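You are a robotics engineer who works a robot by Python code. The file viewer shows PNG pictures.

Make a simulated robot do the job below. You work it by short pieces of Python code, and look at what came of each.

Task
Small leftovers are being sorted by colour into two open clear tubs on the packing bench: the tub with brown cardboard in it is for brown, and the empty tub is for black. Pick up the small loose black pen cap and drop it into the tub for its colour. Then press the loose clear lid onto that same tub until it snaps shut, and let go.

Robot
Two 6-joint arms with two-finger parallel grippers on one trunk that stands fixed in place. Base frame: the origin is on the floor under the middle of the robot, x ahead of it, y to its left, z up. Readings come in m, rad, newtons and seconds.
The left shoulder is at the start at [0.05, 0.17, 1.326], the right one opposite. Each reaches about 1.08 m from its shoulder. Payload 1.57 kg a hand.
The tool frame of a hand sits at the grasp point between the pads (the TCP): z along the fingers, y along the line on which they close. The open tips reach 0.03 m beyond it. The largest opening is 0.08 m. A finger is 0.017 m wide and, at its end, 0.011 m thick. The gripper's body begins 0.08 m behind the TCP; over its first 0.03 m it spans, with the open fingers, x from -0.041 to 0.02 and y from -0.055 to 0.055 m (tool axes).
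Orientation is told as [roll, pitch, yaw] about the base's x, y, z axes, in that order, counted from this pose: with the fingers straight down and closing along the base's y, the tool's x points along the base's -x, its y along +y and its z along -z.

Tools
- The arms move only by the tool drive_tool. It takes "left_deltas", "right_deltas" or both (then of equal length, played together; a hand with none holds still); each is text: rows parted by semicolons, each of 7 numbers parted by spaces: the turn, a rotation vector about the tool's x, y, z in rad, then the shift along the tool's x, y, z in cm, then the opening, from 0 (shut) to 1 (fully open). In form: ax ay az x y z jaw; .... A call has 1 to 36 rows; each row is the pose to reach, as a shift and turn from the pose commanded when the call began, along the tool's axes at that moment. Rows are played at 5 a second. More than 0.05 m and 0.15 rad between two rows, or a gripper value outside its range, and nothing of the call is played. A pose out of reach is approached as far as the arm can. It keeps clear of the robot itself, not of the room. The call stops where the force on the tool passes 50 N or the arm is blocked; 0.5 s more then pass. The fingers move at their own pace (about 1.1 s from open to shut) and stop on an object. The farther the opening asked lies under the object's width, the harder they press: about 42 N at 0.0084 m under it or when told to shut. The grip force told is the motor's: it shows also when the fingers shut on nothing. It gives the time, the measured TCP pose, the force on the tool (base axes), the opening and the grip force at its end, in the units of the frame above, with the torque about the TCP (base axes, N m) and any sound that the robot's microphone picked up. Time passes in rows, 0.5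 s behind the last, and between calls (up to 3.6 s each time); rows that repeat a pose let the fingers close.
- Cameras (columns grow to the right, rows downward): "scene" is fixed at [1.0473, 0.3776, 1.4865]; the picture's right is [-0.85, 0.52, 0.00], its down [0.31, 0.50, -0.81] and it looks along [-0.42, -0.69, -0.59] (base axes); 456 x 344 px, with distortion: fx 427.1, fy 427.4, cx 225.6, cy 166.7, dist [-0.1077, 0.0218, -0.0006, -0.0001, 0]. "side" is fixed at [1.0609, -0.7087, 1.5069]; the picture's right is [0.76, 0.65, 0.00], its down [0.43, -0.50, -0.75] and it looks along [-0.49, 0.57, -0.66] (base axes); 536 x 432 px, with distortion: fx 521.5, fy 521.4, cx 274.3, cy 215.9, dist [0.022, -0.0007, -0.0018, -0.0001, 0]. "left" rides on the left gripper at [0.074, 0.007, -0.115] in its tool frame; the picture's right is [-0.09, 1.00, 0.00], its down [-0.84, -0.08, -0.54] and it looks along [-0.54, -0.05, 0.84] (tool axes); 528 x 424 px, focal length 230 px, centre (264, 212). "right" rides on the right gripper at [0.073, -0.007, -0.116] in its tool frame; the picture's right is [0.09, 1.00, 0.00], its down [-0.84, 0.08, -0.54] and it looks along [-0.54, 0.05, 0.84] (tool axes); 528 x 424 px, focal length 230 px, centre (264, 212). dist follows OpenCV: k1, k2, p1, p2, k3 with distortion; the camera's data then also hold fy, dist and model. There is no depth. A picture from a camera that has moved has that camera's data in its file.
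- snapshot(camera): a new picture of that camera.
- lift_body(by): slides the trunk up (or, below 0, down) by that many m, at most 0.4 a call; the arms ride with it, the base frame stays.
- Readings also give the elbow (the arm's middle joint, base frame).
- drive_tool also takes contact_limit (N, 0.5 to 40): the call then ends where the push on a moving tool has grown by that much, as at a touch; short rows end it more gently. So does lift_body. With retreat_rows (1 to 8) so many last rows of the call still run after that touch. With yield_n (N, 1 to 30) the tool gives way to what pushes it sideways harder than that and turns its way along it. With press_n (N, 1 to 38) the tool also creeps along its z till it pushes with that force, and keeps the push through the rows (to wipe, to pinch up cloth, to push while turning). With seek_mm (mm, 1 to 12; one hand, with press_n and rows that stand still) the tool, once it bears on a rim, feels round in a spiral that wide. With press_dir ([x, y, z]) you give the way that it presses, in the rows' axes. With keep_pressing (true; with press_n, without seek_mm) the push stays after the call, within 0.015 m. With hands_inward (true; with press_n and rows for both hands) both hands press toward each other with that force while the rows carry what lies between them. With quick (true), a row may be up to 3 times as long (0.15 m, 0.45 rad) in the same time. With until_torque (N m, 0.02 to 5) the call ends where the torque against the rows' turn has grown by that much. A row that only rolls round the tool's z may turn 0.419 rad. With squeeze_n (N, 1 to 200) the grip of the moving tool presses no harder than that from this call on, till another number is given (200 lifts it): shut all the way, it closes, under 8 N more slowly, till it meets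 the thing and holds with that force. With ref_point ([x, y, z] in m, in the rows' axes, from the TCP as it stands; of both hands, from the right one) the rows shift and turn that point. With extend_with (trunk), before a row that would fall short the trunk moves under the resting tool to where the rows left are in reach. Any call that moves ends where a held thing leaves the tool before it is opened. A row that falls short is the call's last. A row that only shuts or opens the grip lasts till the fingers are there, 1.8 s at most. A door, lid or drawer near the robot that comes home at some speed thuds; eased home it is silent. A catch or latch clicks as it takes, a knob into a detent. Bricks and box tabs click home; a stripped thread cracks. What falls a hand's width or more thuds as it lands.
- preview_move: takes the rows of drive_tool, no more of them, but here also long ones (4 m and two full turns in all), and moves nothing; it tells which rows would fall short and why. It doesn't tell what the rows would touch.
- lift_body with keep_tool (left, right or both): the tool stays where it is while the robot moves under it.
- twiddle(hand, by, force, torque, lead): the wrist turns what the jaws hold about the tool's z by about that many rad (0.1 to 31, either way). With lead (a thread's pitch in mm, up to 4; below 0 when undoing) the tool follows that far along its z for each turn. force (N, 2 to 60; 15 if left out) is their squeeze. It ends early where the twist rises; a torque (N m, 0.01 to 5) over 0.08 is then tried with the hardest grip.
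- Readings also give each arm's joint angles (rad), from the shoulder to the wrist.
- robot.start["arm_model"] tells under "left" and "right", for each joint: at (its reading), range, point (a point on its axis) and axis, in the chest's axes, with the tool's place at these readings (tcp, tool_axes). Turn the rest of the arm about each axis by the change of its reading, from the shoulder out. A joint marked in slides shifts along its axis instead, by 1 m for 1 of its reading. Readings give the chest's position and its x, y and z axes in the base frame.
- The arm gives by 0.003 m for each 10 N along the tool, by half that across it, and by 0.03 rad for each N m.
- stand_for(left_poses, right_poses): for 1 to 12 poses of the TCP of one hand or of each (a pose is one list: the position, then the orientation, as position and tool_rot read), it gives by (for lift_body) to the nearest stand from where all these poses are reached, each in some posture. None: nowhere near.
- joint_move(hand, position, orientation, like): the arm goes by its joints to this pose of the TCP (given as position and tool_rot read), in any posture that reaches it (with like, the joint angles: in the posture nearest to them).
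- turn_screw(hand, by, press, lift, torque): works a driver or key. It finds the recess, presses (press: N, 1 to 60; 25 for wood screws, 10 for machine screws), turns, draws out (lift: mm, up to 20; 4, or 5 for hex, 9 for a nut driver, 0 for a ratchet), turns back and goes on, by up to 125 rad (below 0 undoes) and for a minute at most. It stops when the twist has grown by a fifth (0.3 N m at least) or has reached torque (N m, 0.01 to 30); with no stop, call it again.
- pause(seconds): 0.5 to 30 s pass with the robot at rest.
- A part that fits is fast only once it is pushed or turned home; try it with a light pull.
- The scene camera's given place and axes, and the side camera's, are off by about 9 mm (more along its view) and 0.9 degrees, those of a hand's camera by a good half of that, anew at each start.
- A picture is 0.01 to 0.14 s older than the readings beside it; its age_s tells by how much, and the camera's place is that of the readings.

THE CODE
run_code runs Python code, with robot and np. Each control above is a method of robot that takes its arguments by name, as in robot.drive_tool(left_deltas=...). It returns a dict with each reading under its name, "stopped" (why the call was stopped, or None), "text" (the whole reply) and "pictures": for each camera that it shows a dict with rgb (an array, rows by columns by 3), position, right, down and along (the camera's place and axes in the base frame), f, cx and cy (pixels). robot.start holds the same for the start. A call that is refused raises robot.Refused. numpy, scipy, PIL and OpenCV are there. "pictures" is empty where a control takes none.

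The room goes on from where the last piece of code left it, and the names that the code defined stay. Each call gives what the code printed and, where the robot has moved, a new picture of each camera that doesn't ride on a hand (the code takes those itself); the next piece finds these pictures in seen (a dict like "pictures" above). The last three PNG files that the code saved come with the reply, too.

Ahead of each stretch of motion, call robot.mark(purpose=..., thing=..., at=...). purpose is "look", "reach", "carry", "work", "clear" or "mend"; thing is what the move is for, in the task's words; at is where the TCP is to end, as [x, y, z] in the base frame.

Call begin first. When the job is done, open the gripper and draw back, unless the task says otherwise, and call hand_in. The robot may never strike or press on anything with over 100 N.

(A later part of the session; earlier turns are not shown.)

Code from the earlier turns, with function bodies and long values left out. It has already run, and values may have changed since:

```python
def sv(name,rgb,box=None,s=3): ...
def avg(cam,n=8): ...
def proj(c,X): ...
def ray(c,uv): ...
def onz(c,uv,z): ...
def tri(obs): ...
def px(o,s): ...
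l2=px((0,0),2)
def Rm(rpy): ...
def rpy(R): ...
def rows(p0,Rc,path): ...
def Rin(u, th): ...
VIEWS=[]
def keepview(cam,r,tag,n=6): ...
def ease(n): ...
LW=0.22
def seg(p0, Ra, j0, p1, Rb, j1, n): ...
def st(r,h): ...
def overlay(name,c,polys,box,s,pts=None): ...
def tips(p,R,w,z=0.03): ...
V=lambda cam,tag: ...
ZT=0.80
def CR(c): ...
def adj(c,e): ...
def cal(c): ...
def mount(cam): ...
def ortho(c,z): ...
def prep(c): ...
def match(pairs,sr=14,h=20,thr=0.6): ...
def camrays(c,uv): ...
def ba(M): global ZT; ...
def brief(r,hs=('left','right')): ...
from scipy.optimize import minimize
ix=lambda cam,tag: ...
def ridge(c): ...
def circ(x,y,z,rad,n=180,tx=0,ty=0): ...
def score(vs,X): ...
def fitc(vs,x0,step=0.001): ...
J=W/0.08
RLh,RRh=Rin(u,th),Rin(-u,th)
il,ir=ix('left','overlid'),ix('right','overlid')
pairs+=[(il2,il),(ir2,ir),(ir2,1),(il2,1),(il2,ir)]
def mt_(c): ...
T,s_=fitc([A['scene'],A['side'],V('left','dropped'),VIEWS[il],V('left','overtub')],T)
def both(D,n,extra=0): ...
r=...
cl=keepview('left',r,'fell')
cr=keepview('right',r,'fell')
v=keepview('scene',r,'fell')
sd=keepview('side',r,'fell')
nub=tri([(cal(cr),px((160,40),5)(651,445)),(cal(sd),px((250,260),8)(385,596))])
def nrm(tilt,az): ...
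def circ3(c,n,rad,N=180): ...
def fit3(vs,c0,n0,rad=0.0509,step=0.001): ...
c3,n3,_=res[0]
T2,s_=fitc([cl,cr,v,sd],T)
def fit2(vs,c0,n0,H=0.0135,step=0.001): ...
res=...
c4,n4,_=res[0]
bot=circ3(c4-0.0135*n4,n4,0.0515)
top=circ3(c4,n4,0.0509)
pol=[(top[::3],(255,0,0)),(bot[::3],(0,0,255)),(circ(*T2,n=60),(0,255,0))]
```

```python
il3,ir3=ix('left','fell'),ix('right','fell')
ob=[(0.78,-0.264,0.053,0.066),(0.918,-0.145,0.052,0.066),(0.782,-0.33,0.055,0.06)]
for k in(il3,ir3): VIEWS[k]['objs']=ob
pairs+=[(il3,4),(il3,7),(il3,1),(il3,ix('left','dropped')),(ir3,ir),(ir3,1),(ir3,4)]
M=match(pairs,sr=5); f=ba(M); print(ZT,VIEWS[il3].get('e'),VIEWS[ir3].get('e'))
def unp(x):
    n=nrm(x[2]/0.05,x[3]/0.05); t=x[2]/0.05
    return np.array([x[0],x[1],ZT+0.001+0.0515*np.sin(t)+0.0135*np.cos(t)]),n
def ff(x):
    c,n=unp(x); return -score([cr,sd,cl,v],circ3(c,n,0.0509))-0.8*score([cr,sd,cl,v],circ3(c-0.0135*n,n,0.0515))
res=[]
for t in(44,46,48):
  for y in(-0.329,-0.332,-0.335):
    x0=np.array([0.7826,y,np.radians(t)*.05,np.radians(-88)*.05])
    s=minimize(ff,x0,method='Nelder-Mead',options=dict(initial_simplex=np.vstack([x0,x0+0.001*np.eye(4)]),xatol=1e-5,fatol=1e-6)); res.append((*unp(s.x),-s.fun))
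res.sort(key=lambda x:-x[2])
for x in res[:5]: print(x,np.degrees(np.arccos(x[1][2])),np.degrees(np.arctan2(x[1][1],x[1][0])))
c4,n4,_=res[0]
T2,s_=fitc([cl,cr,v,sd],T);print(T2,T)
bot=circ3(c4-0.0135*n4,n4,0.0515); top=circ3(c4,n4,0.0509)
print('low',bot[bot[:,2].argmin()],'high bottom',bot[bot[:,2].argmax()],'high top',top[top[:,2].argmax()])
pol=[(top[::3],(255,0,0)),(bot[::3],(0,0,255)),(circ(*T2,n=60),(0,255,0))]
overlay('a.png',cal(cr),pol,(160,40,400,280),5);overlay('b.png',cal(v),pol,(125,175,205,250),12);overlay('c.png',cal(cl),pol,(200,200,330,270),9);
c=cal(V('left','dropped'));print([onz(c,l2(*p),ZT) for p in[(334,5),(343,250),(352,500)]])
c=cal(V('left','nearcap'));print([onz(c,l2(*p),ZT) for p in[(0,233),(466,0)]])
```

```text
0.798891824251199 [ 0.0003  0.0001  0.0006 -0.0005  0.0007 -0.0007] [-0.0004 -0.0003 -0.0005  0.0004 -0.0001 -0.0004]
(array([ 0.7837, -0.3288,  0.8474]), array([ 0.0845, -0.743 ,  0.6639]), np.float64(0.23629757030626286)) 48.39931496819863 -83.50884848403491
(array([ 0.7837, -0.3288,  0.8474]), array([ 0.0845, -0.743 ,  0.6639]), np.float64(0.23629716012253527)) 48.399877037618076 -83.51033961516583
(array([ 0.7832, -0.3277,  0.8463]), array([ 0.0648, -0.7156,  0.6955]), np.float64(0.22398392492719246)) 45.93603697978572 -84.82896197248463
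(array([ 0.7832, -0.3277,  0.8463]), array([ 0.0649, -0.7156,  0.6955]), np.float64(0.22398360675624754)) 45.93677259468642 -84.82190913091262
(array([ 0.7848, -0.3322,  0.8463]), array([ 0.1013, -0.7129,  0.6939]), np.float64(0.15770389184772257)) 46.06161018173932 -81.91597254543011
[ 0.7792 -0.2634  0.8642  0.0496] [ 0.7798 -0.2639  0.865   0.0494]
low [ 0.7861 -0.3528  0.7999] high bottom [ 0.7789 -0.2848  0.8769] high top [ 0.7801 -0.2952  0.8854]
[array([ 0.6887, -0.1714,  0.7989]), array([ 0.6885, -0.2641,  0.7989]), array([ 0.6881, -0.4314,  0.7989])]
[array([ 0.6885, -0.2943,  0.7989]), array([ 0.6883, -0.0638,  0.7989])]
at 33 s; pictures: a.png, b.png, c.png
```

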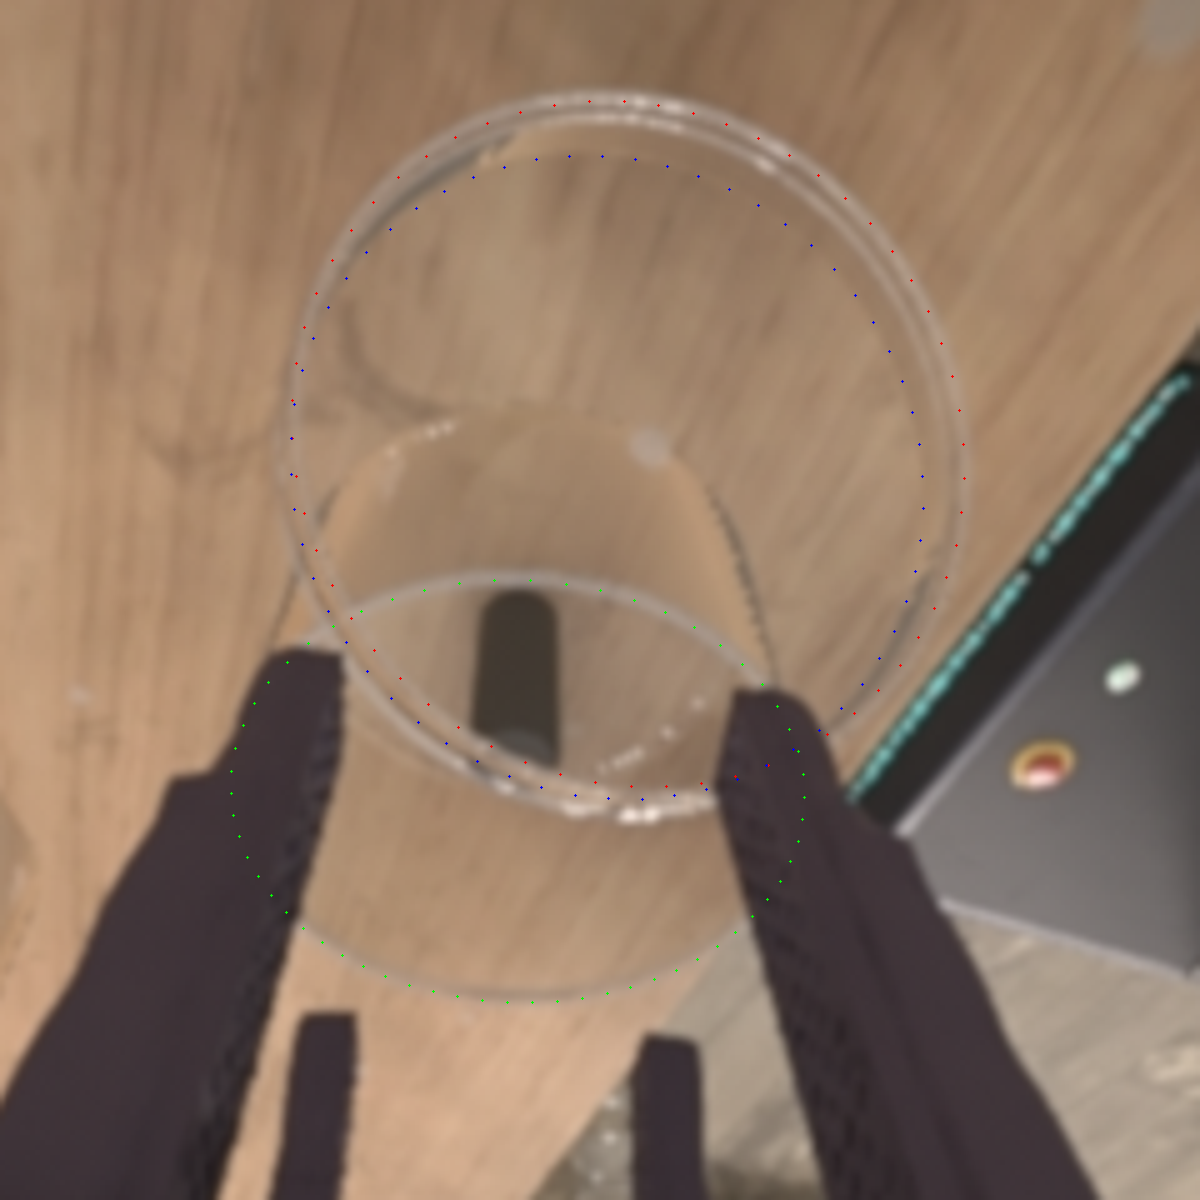

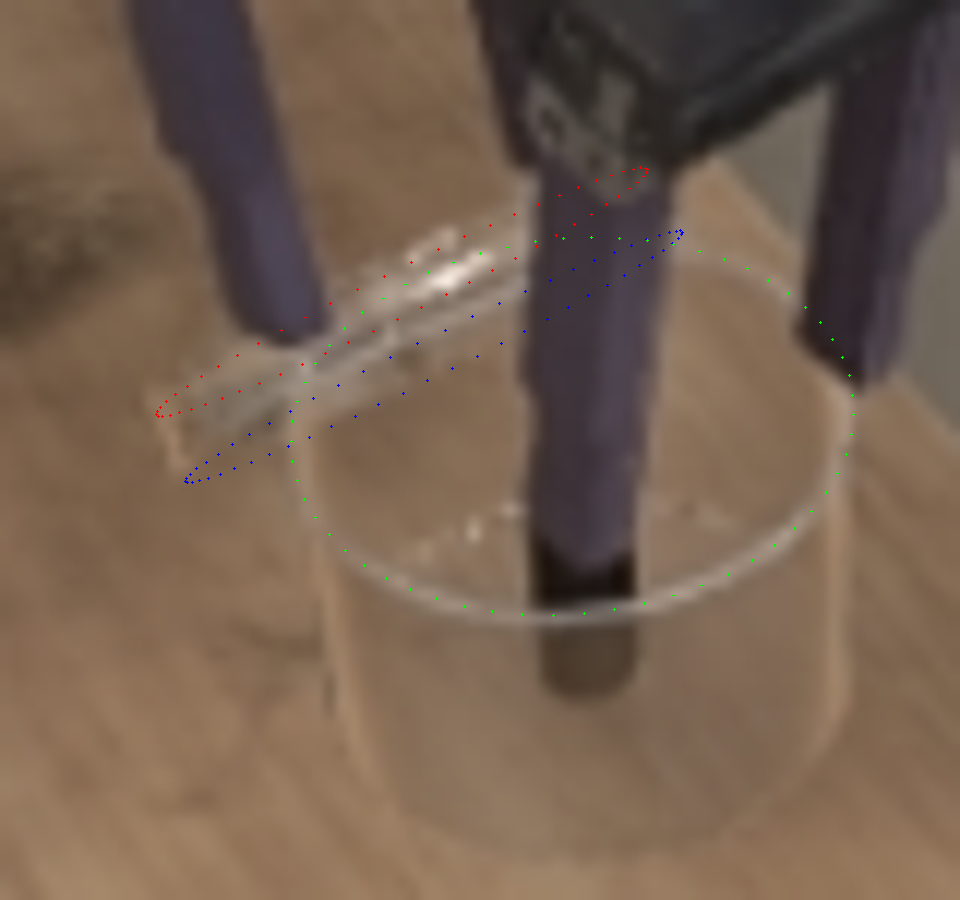

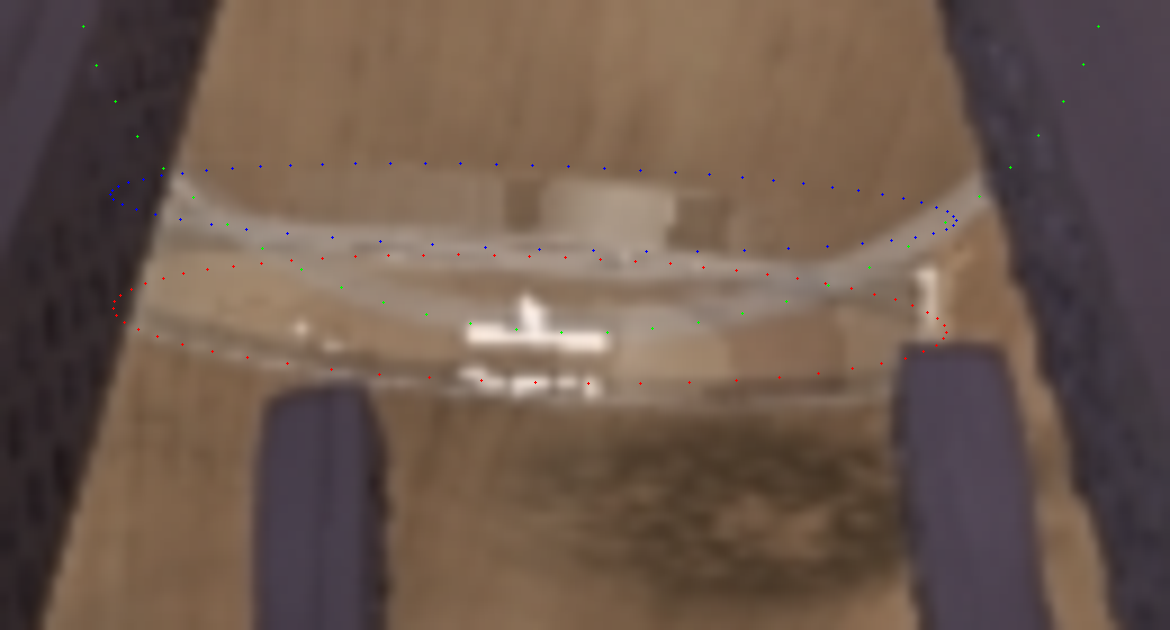

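```python
from scipy.spatial import cKDTree
def boxpts(x,y,z,s=0.004):
    g=np.meshgrid(*[np.linspace(a,b,max(2,int(abs(b-a)/s)+1)) for a,b in(x,y,z)]); return np.stack([k.ravel() for k in g],1)
def handpts(p,R,j):
    w=j*0.04;Q=[]
    for s in(-1,1): Q+=[boxpts((-.0085,.0085),(s*w,s*(w+.011)),(0,.03)),boxpts((-.0095,.0095),(s*w,s*(w+.018)),(-.08,0.002))]
    Q+=[boxpts((-.041,.02),(-.055,.055),(-.11,-.08),.01),boxpts((-.05,.05),(-.055,.055),(-.27,-.11),.015),boxpts((.058,.1),(-.025,.025),(-.15,-.1),.01)]
    return p+np.vstack(Q)@R.T
def lidpts(c,n): return np.vstack([circ3(c,n,rr,90) for rr in np.arange(0.004,0.0521,0.004)]+[circ3(c-h*n,n,0.052,90) for h in(.004,.008,.011,.0145)])
def tubpts(c): return np.vstack([circ(c[0],c[1],z,0.0503,90) for z in np.linspace(0.8,0.866,16)])
cappts=np.vstack([circ(0.781,-0.2635,z,0.009,20) for z in np.linspace(0.8,0.843,10)])
tl=np.radians(48);az=np.radians(-86); n4=nrm(tl,az); c4=np.array([0.783,-0.3285,0.848])
def Rp(azim,tilt):
    # fingers lean by tilt from straight down toward azim, closing in the vertical plane, camera toward the robot
    d=np.array([np.cos(azim),np.sin(azim),0]); z=np.sin(tilt)*d-[0,0,np.cos(tilt)]; y=-(np.cos(tilt)*d+[0,0,np.sin(tilt)])
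    return np.stack([np.cross(y,z),y,z],1)
Rgr=Rp(az,np.pi/2-tl); edge=c4-0.007*n4-0.052*Rgr[:,2]; tipG=edge+0.010*Rgr[:,2]; tipP=edge-0.012*Rgr[:,2]
ZW=tipG[2]+0.25*np.cos(np.pi/2-tl); print(edge,tipG,ZW,Rgr)
def bytip(tip,azim,zw):
    R=Rp(azim,np.arccos((zw-tip[2])/0.25)); return tip-0.03*R[:,2],R
pP,RP=bytip(tipP,az,ZW)
pL,_=st(r,'left');pR,_=st(r,'right'); JP=0.034/0.08
n=20; PARK=np.array([0.575,-0.40,pR[2]]); ctrl=pR+[0.0,-0.10,0]
b=[((1-s)**2*pR+2*s*(1-s)*ctrl+s*s*PARK,RRh,J) for s in ease(16)]; b+=[b[-1]]*4
a=[(pL,RLh,J)]*2+seg(pL,RLh,J,pP,RP,JP,18)
env=cKDTree(np.vstack([lidpts(c4,n4),tubpts(T2),cappts,tubpts([0.919,-0.1415])]))
for x,y in zip(a,b):
    hl,hr=handpts(*x),handpts(*y); print('%.3f %.3f %.3f'%(env.query(hl)[0].min(),env.query(hr)[0].min(),cKDTree(hl).query(hr)[0].min()),end=' | ')
zw0=pL[2]-LW*RLh[2,2]; dzz=np.array([0,0,zw0-ZW]); print(dzz)
print(robot.preview_move(left_deltas=rows(pL,RLh,a),right_deltas=rows(pR,RRh,b))['text'])
pG=tipG-0.03*Rgr[:,2]
print('grasp clearance to tub/cap',cKDTree(np.vstack([tubpts(T2),cappts])).query(handpts(pG,Rgr,JP))[0].min())
def laypath(tip0,az0,t0,zw,C,phi,t1,n=30,j=0):
    tip1=C-0.042*np.array([np.cos(phi),np.sin(phi)]); out=[]
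    sm=lambda t:(lambda q:q*q*(3-2*q))(np.clip(t,0,1))
    for t in np.arange(1,n+1)/n:
        s1=sm(t/0.9); s2=sm((t-0.25)/0.75); tt=t0+(t1-t0)*s1; R=Rp(az0+(phi-az0)*s2,tt)
        tip=np.array([*(tip0[:2]+(tip1-tip0[:2])*s2),zw-0.25*np.cos(tt)]); out.append((tip-0.03*R[:,2],R,j))
    return out
for phi in(-50,-45,-40,-10,0):
    ph=np.radians(phi); cx=0.6885-0.004+0.042*np.cos(ph)-0.0085*abs(np.sin(ph))
    lp=laypath(tipG,az,np.pi/2-tl,zw0,np.array([cx,-0.125]),ph,np.pi/2,n=26)
    print(phi,cx,robot.preview_move(left_deltas=rows(pL,RLh,a[1::2]+lp),right_deltas=rows(pR,RRh,b[1::2]+[b[-1]]*26))['text'])
```

```text
[ 0.7802 -0.2886  0.882 ] [ 0.7807 -0.2953  0.8745] 1.060314374794887 [[-0.9976 -0.0518  0.0467]
 [-0.0698  0.7413 -0.6675]
 [ 0.     -0.6691 -0.7431]]
0.016 0.004 0.038 | 0.016 0.006 0.044 | 0.016 0.008 0.052 | 0.016 0.014 0.060 | 0.016 0.023 0.069 | 0.016 0.031 0.076 | 0.016 0.038 0.082 | 0.018 0.045 0.083 | 0.021 0.050 0.084 | 0.026 0.054 0.097 | 0.032 0.066 0.109 | 0.040 0.084 0.121 | 0.048 0.104 0.133 | 0.052 0.121 0.147 | 0.055 0.133 0.158 | 0.056 0.137 0.162 | 0.058 0.137 0.163 | 0.059 0.137 0.164 | 0.060 0.137 0.164 | 0.061 0.137 0.164 | [0.     0.     0.0679]
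every row is in reach
grasp clearance to tub/cap 0.012977822523975967
-50 0.7049857018403233 every row is in reach
-45 0.7081880771697493 every row is in reach
-40 0.7112101719286615 every row is in reach
-10 0.7243859161163438 left hand would fall short: row 31, 32, 33, 34, 35, 36 (row 31: the arm can't take that pose from this posture; short by 0.011 m and 0.07 rad; another posture of the arm reaches the last pose; with extend_with the robot looks for a place from which the rows are in reach)
0 0.7265 left hand would fall short: row 29, 30, 31, 32, 33, 34, 35, 36 (row 29: the arm can't take that pose from this posture; short by 0.006 m and 0.035 rad; another posture of the arm reaches the last pose; with extend_with the robot looks for a place from which the rows are in reach)
at 33 s; pictures: scene, side
```

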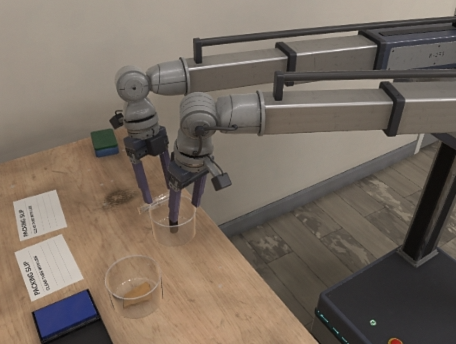

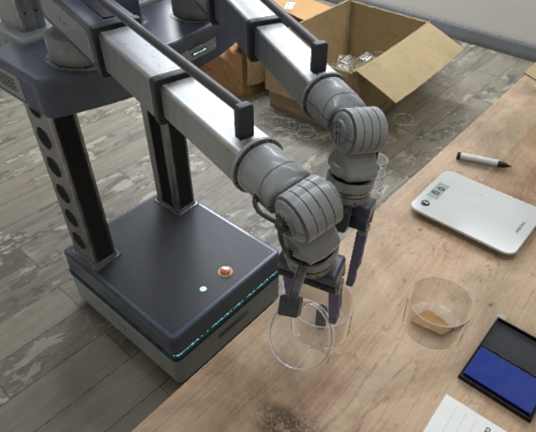

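```python
robot.mark(purpose='mend',thing='clear lid',at=[float(x) for x in pG])
r=robot.drive_tool(left_deltas=rows(pL,RLh,a),right_deltas=rows(pR,RRh,b)); brief(r)
p,R=st(r,'left'); print(p-pP,rpy(RP))
if r['stopped'] is None and np.linalg.norm((p-pP)[:2])<0.004 and r['right_position'][0]<0.6:
    r=robot.lift_body(by=float(pP[2]-p[2])); brief(r)
cl=keepview('left',r,'prepinch');v=keepview('scene',r,'prepinch');sd=keepview('side',r,'prepinch');cr=keepview('right',r,'prepinch')
top=circ3(c4,n4,0.0509);bot=circ3(c4-0.0135*n4,n4,0.0515)
pol=[(top[::3],(255,0,0)),(bot[::3],(0,0,255)),(circ(*T2,n=60),(0,255,0))]
overlay('a.png',cal(cl),pol,(160,40,400,280),5);sv('b.png',sd['rgb'],(250,240,400,390),7)
```

```text
t 37.4 stopped None chest z 1.1289
left [0.7759, -0.2585, 0.9791] [-0.823, 0.0, 0.067] F [-1.0, 0.9, 0.9] T [0.02, 0.02, -0.01] w 0.0351 0.1
right [0.5735, -0.4005, 0.9124] [0.0, -0.212, 1.834] F [-0.1, -0.1, 1.0] T [-0.01, 0.0, 0.03] w 0.0517 0.0
[-0.0022  0.0001  0.0679] [-0.8261  0.      0.0698]
t 38.5 stopped None chest z 1.0597
left [0.7768, -0.2571, 0.9099] [-0.822, 0.0, 0.067] F [-0.4, 0.5, -0.3] T [0.0, 0.01, -0.03] w 0.0351 0.0
right [0.5752, -0.3995, 0.844] [0.0, -0.212, 1.834] F [0.9, 0.8, -0.5] T [0.02, 0.0, -0.02] w 0.0517 0.0
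at 39 s; pictures: scene, side, a.png, b.png
```

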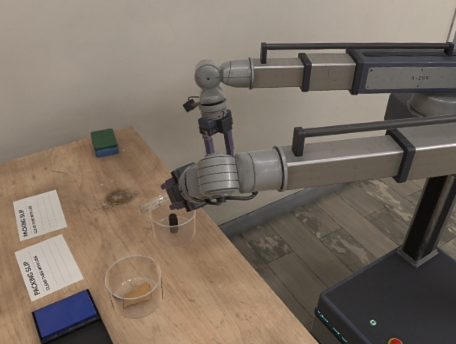

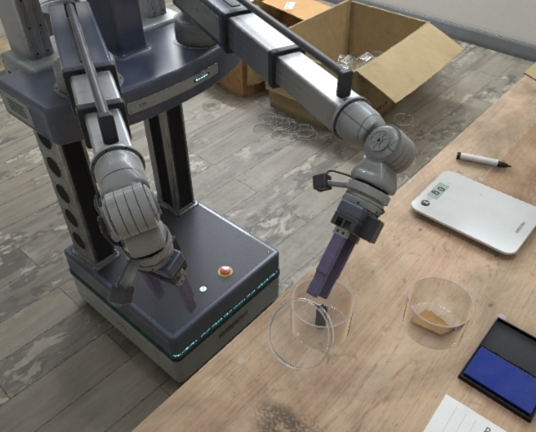

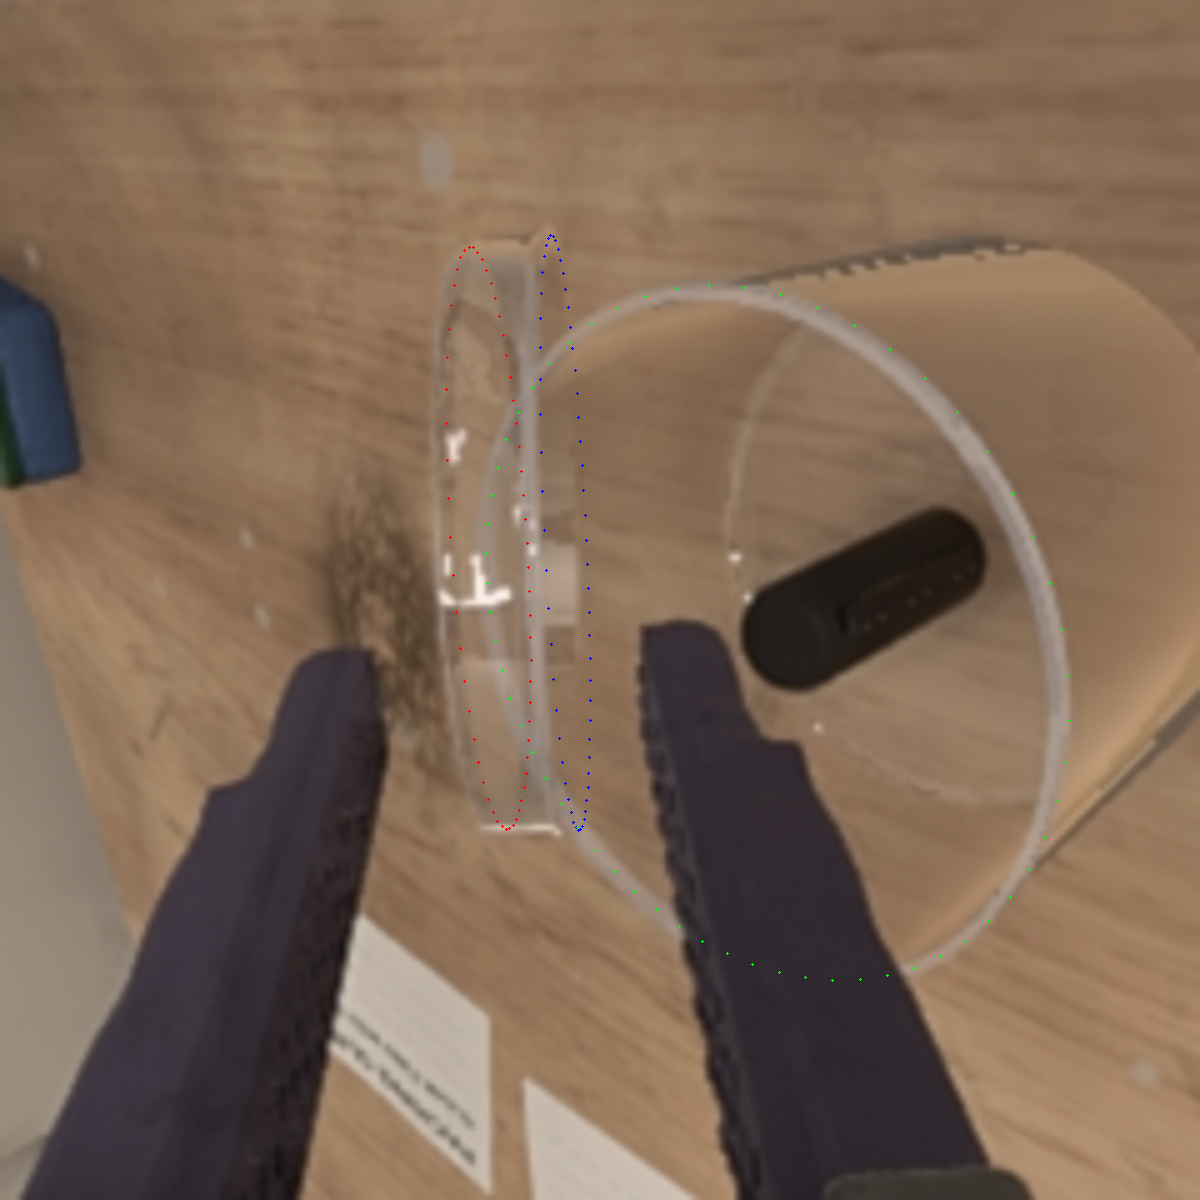

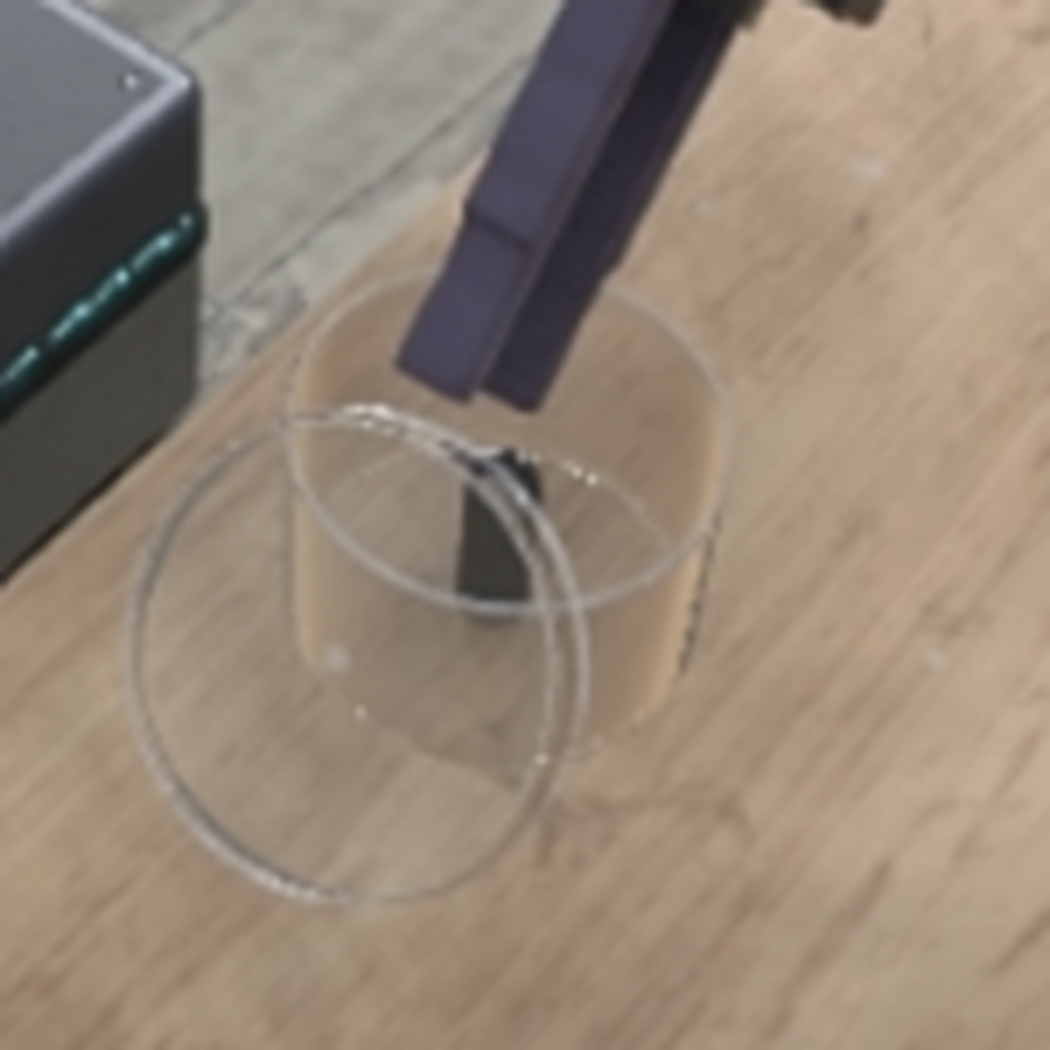

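```python
p,R=st(r,'left'); tip0=p+0.03*RP[:,2]; zw=tip0[2]-0.25*RP[2,2]
tipG2=tipG+0.0013*n4
path=[(*bytip(tip0+(tipG2-tip0)*s,az,zw),JP) for s in ease(6)]
path.append((path[-1][0],path[-1][1],0)); RG2=path[-1][1]; print(zw,rpy(RG2),path[-1][0])
r=robot.drive_tool(left_deltas=rows(p,RP,path),squeeze_n=15); brief(r,['left'])
cl=keepview('left',r,'pinch');sd=keepview('side',r,'pinch')
overlay('a.png',cal(cl),pol,(160,40,400,280),5);sv('b.png',sd['rgb'],(250,240,400,390),7)
```

```text
1.0590045777837844 [-0.746  -0.      0.0698] [ 0.7793 -0.2759  0.8974]
t 42.1 stopped None chest z 1.0617
left [0.7786, -0.2756, 0.8982] [-0.742, 0.001, 0.066] F [0.2, -0.8, 0.4] T [-0.05, -0.01, 0.01] w 0.0144 12.6
at 42 s; pictures: scene, side, a.png, b.png
```

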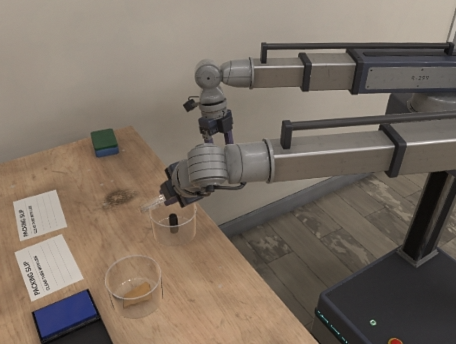

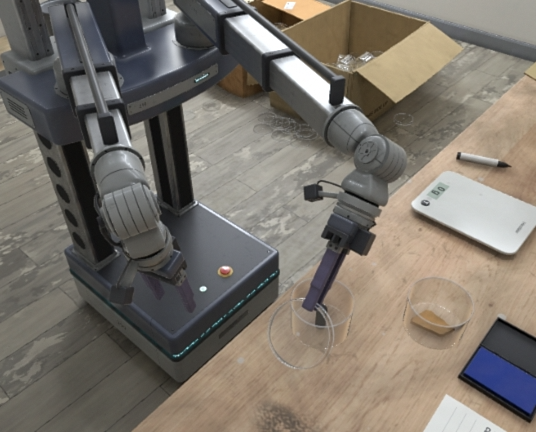

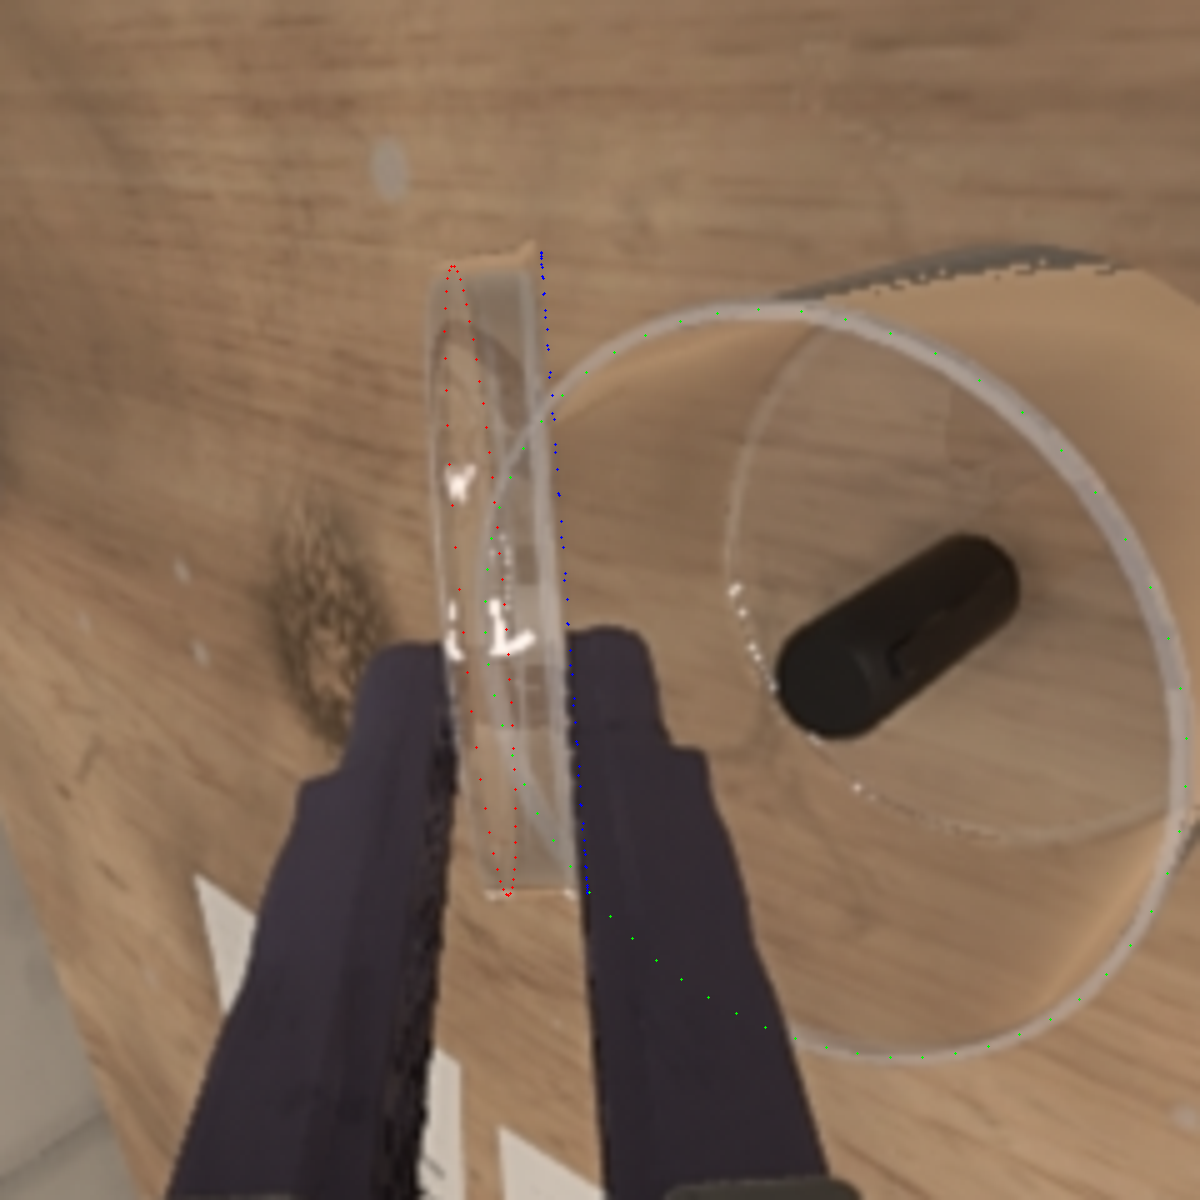

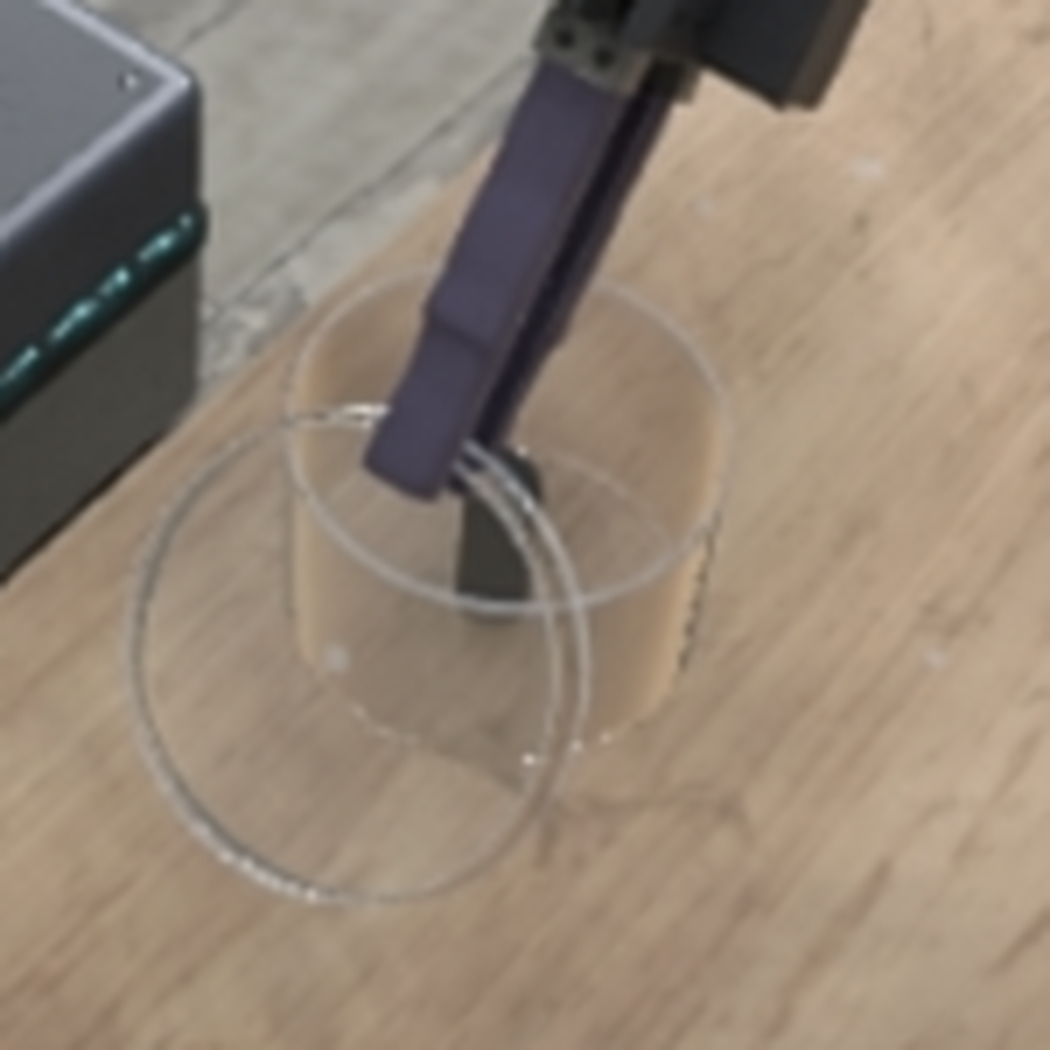

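```python
ph=np.radians(-42); cx=0.6885-0.004+0.042*np.cos(ph)-0.0085*abs(np.sin(ph)); CL=np.array([cx,-0.125]); tip1=CL-0.042*np.array([np.cos(ph),np.sin(ph)])
robot.mark(purpose='mend',thing='clear lid',at=[float(tip1[0]-0.03*np.cos(ph)),float(tip1[1]-0.03*np.sin(ph)),0.807])
p,R=st(r,'left'); tip0=p+0.03*RG2[:,2]; zw=tip0[2]-0.25*RG2[2,2]; t0=np.arccos(-RG2[2,2]); t1=np.radians(64)
path=[(*bytip(np.array([tip0[0],tip0[1]-0.008*np.sqrt(s),zw-0.25*np.cos(t0+(t1-t0)*s)]),az,zw),0) for s in ease(9)]
R1=path[-1][1]
r=robot.drive_tool(left_deltas=rows(p,RG2,path)); brief(r,['left'])
c2=keepview('left',r,'raised');sd=keepview('side',r,'raised');v=keepview('scene',r,'raised')
sv('a.png',np.hstack([cl['rgb'][70:240,210:320],c2['rgb'][70:240,210:320]]),s=6);sv('b.png',sd['rgb'],(250,220,400,370),7)
```

```text
t 44.2 stopped stopped in row 9 (left hand): the held thing left the tool; the commanded pose is now the measured one chest z 1.0602
left [0.7787, -0.2778, 0.9605] [-1.1, -0.002, 0.072] F [0.0, 0.2, 0.2] T [0.03, 0.01, 0.01] w 0.0002 0.2
stopped in row 9 (left hand) : the held thing left the tool; the commanded pose is now the measured one
at 44 s; pictures: scene, side, a.png, b.png
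```

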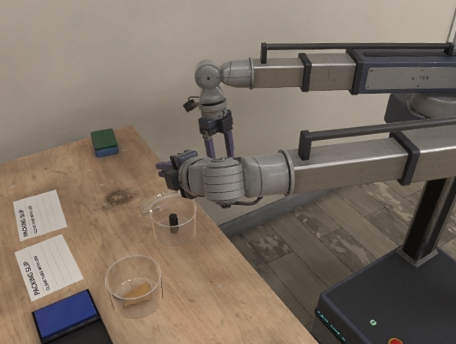

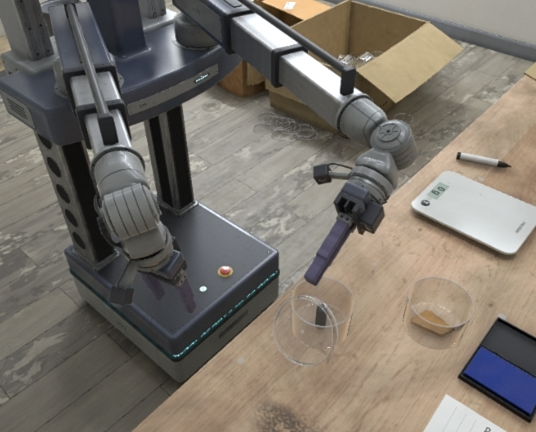

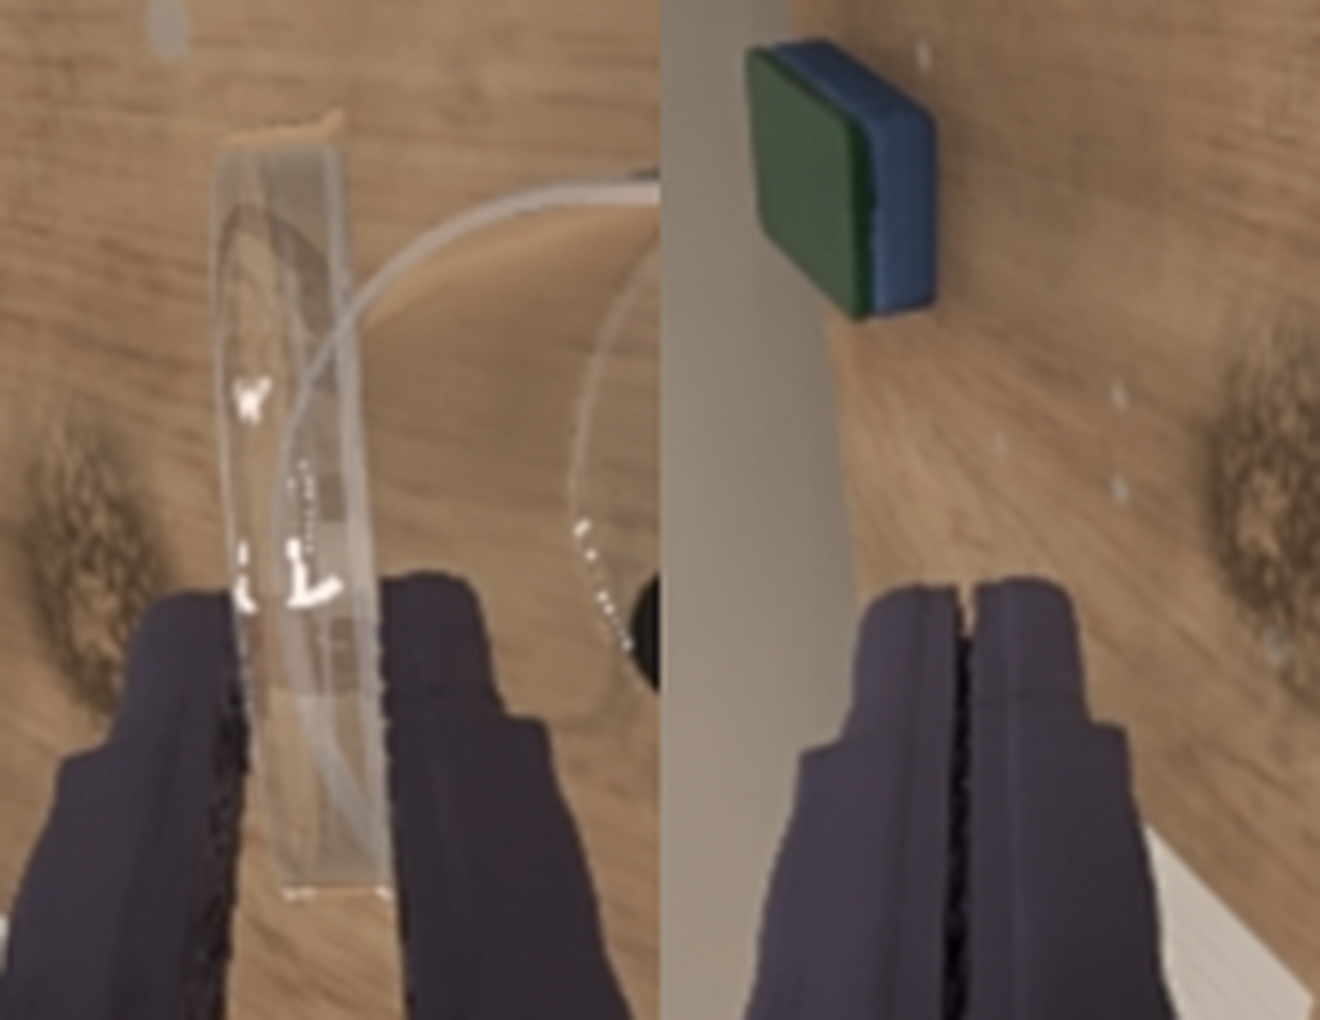

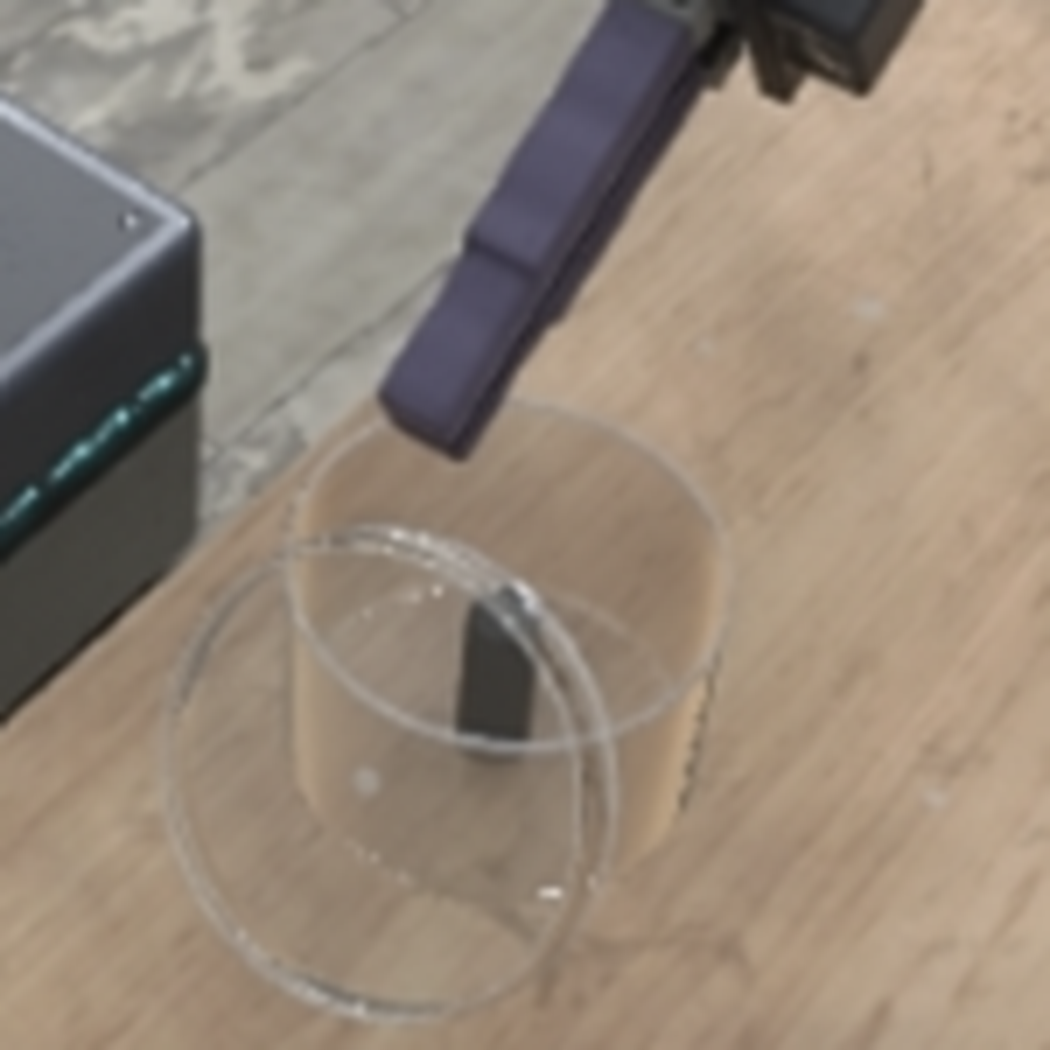

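```python
cl=keepview('left',r,'fell2');sd=keepview('side',r,'fell2');v=keepview('scene',r,'fell2');cr=keepview('right',r,'fell2')
k=ix('left','fell2'); VIEWS[k]['objs']=ob; pairs+=[(k,4),(k,ir),(k,1),(k,ix('left','dropped'))]
M=match(pairs,sr=5); f=ba(M); print(ZT,VIEWS[k].get('e'))
def ff(x):
    c,n=unp(x); return -score([sd,cl,v],circ3(c,n,0.0509))-0.8*score([sd,cl,v],circ3(c-0.0135*n,n,0.0515))
res=[]
for t in(46,48,50):
  for y in(-0.324,-0.327,-0.33):
   for a_ in(-82,-76):
    x0=np.array([0.791,y,np.radians(t)*.05,np.radians(a_)*.05])
    s=minimize(ff,x0,method='Nelder-Mead',options=dict(initial_simplex=np.vstack([x0,x0+0.001*np.eye(4)]),xatol=1e-5,fatol=1e-6)); res.append((*unp(s.x),-s.fun))
res.sort(key=lambda x:-x[2])
for x in res[:6]: print(x,np.degrees(np.arccos(x[1][2])),np.degrees(np.arctan2(x[1][1],x[1][0])))
c4,n4,_=res[0]
T2,s_=fitc([cl,v,sd],T);print(T2,T)
bot=circ3(c4-0.0135*n4,n4,0.0515); top=circ3(c4,n4,0.0509)
pol=[(top[::3],(255,0,0)),(bot[::3],(0,0,255)),(circ(*T2,n=60),(0,255,0))]
overlay('a.png',cal(cl),pol,(240,50,500,280),4.5);overlay('b.png',cal(v),pol,(125,175,205,250),12);overlay('c.png',cal(sd),pol,(260,270,370,380),9);
```

```text
0.7995246407434219 [ 0.0008  0.0002  0.0008 -0.      0.0007  0.0005]
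(array([ 0.7863, -0.3214,  0.8514]), array([ 0.0557, -0.8481,  0.5269]), np.float64(0.17236611080943864)) 58.20588421590076 -86.2457408732648
(array([ 0.7863, -0.3211,  0.8485]), array([ 0.0633, -0.7595,  0.6475]), np.float64(0.1507814431103523)) 49.65014636723259 -85.23849547061793
(array([ 0.7871, -0.324 ,  0.8509]), array([ 0.0399, -0.832 ,  0.5533]), np.float64(0.1487592520263884)) 56.4048146255355 -87.25116709476907
(array([ 0.7866, -0.3225,  0.8502]), array([ 0.0276, -0.81  ,  0.5858]), np.float64(0.1451574974244228)) 54.13901257741033 -88.05045077121926
(array([ 0.7917, -0.3259,  0.8466]), array([ 0.129 , -0.6982,  0.7042]), np.float64(0.12269381733403154)) 45.233079320872314 -79.52875405573096
(array([ 0.7917, -0.3259,  0.8466]), array([ 0.129 , -0.6981,  0.7042]), np.float64(0.12269281912143443)) 45.231066512728525 -79.53496392982682
[ 0.7792 -0.2631  0.8649  0.0494] [ 0.7798 -0.2639  0.865   0.0494]
at 44 s; pictures: a.png, b.png, c.png
```

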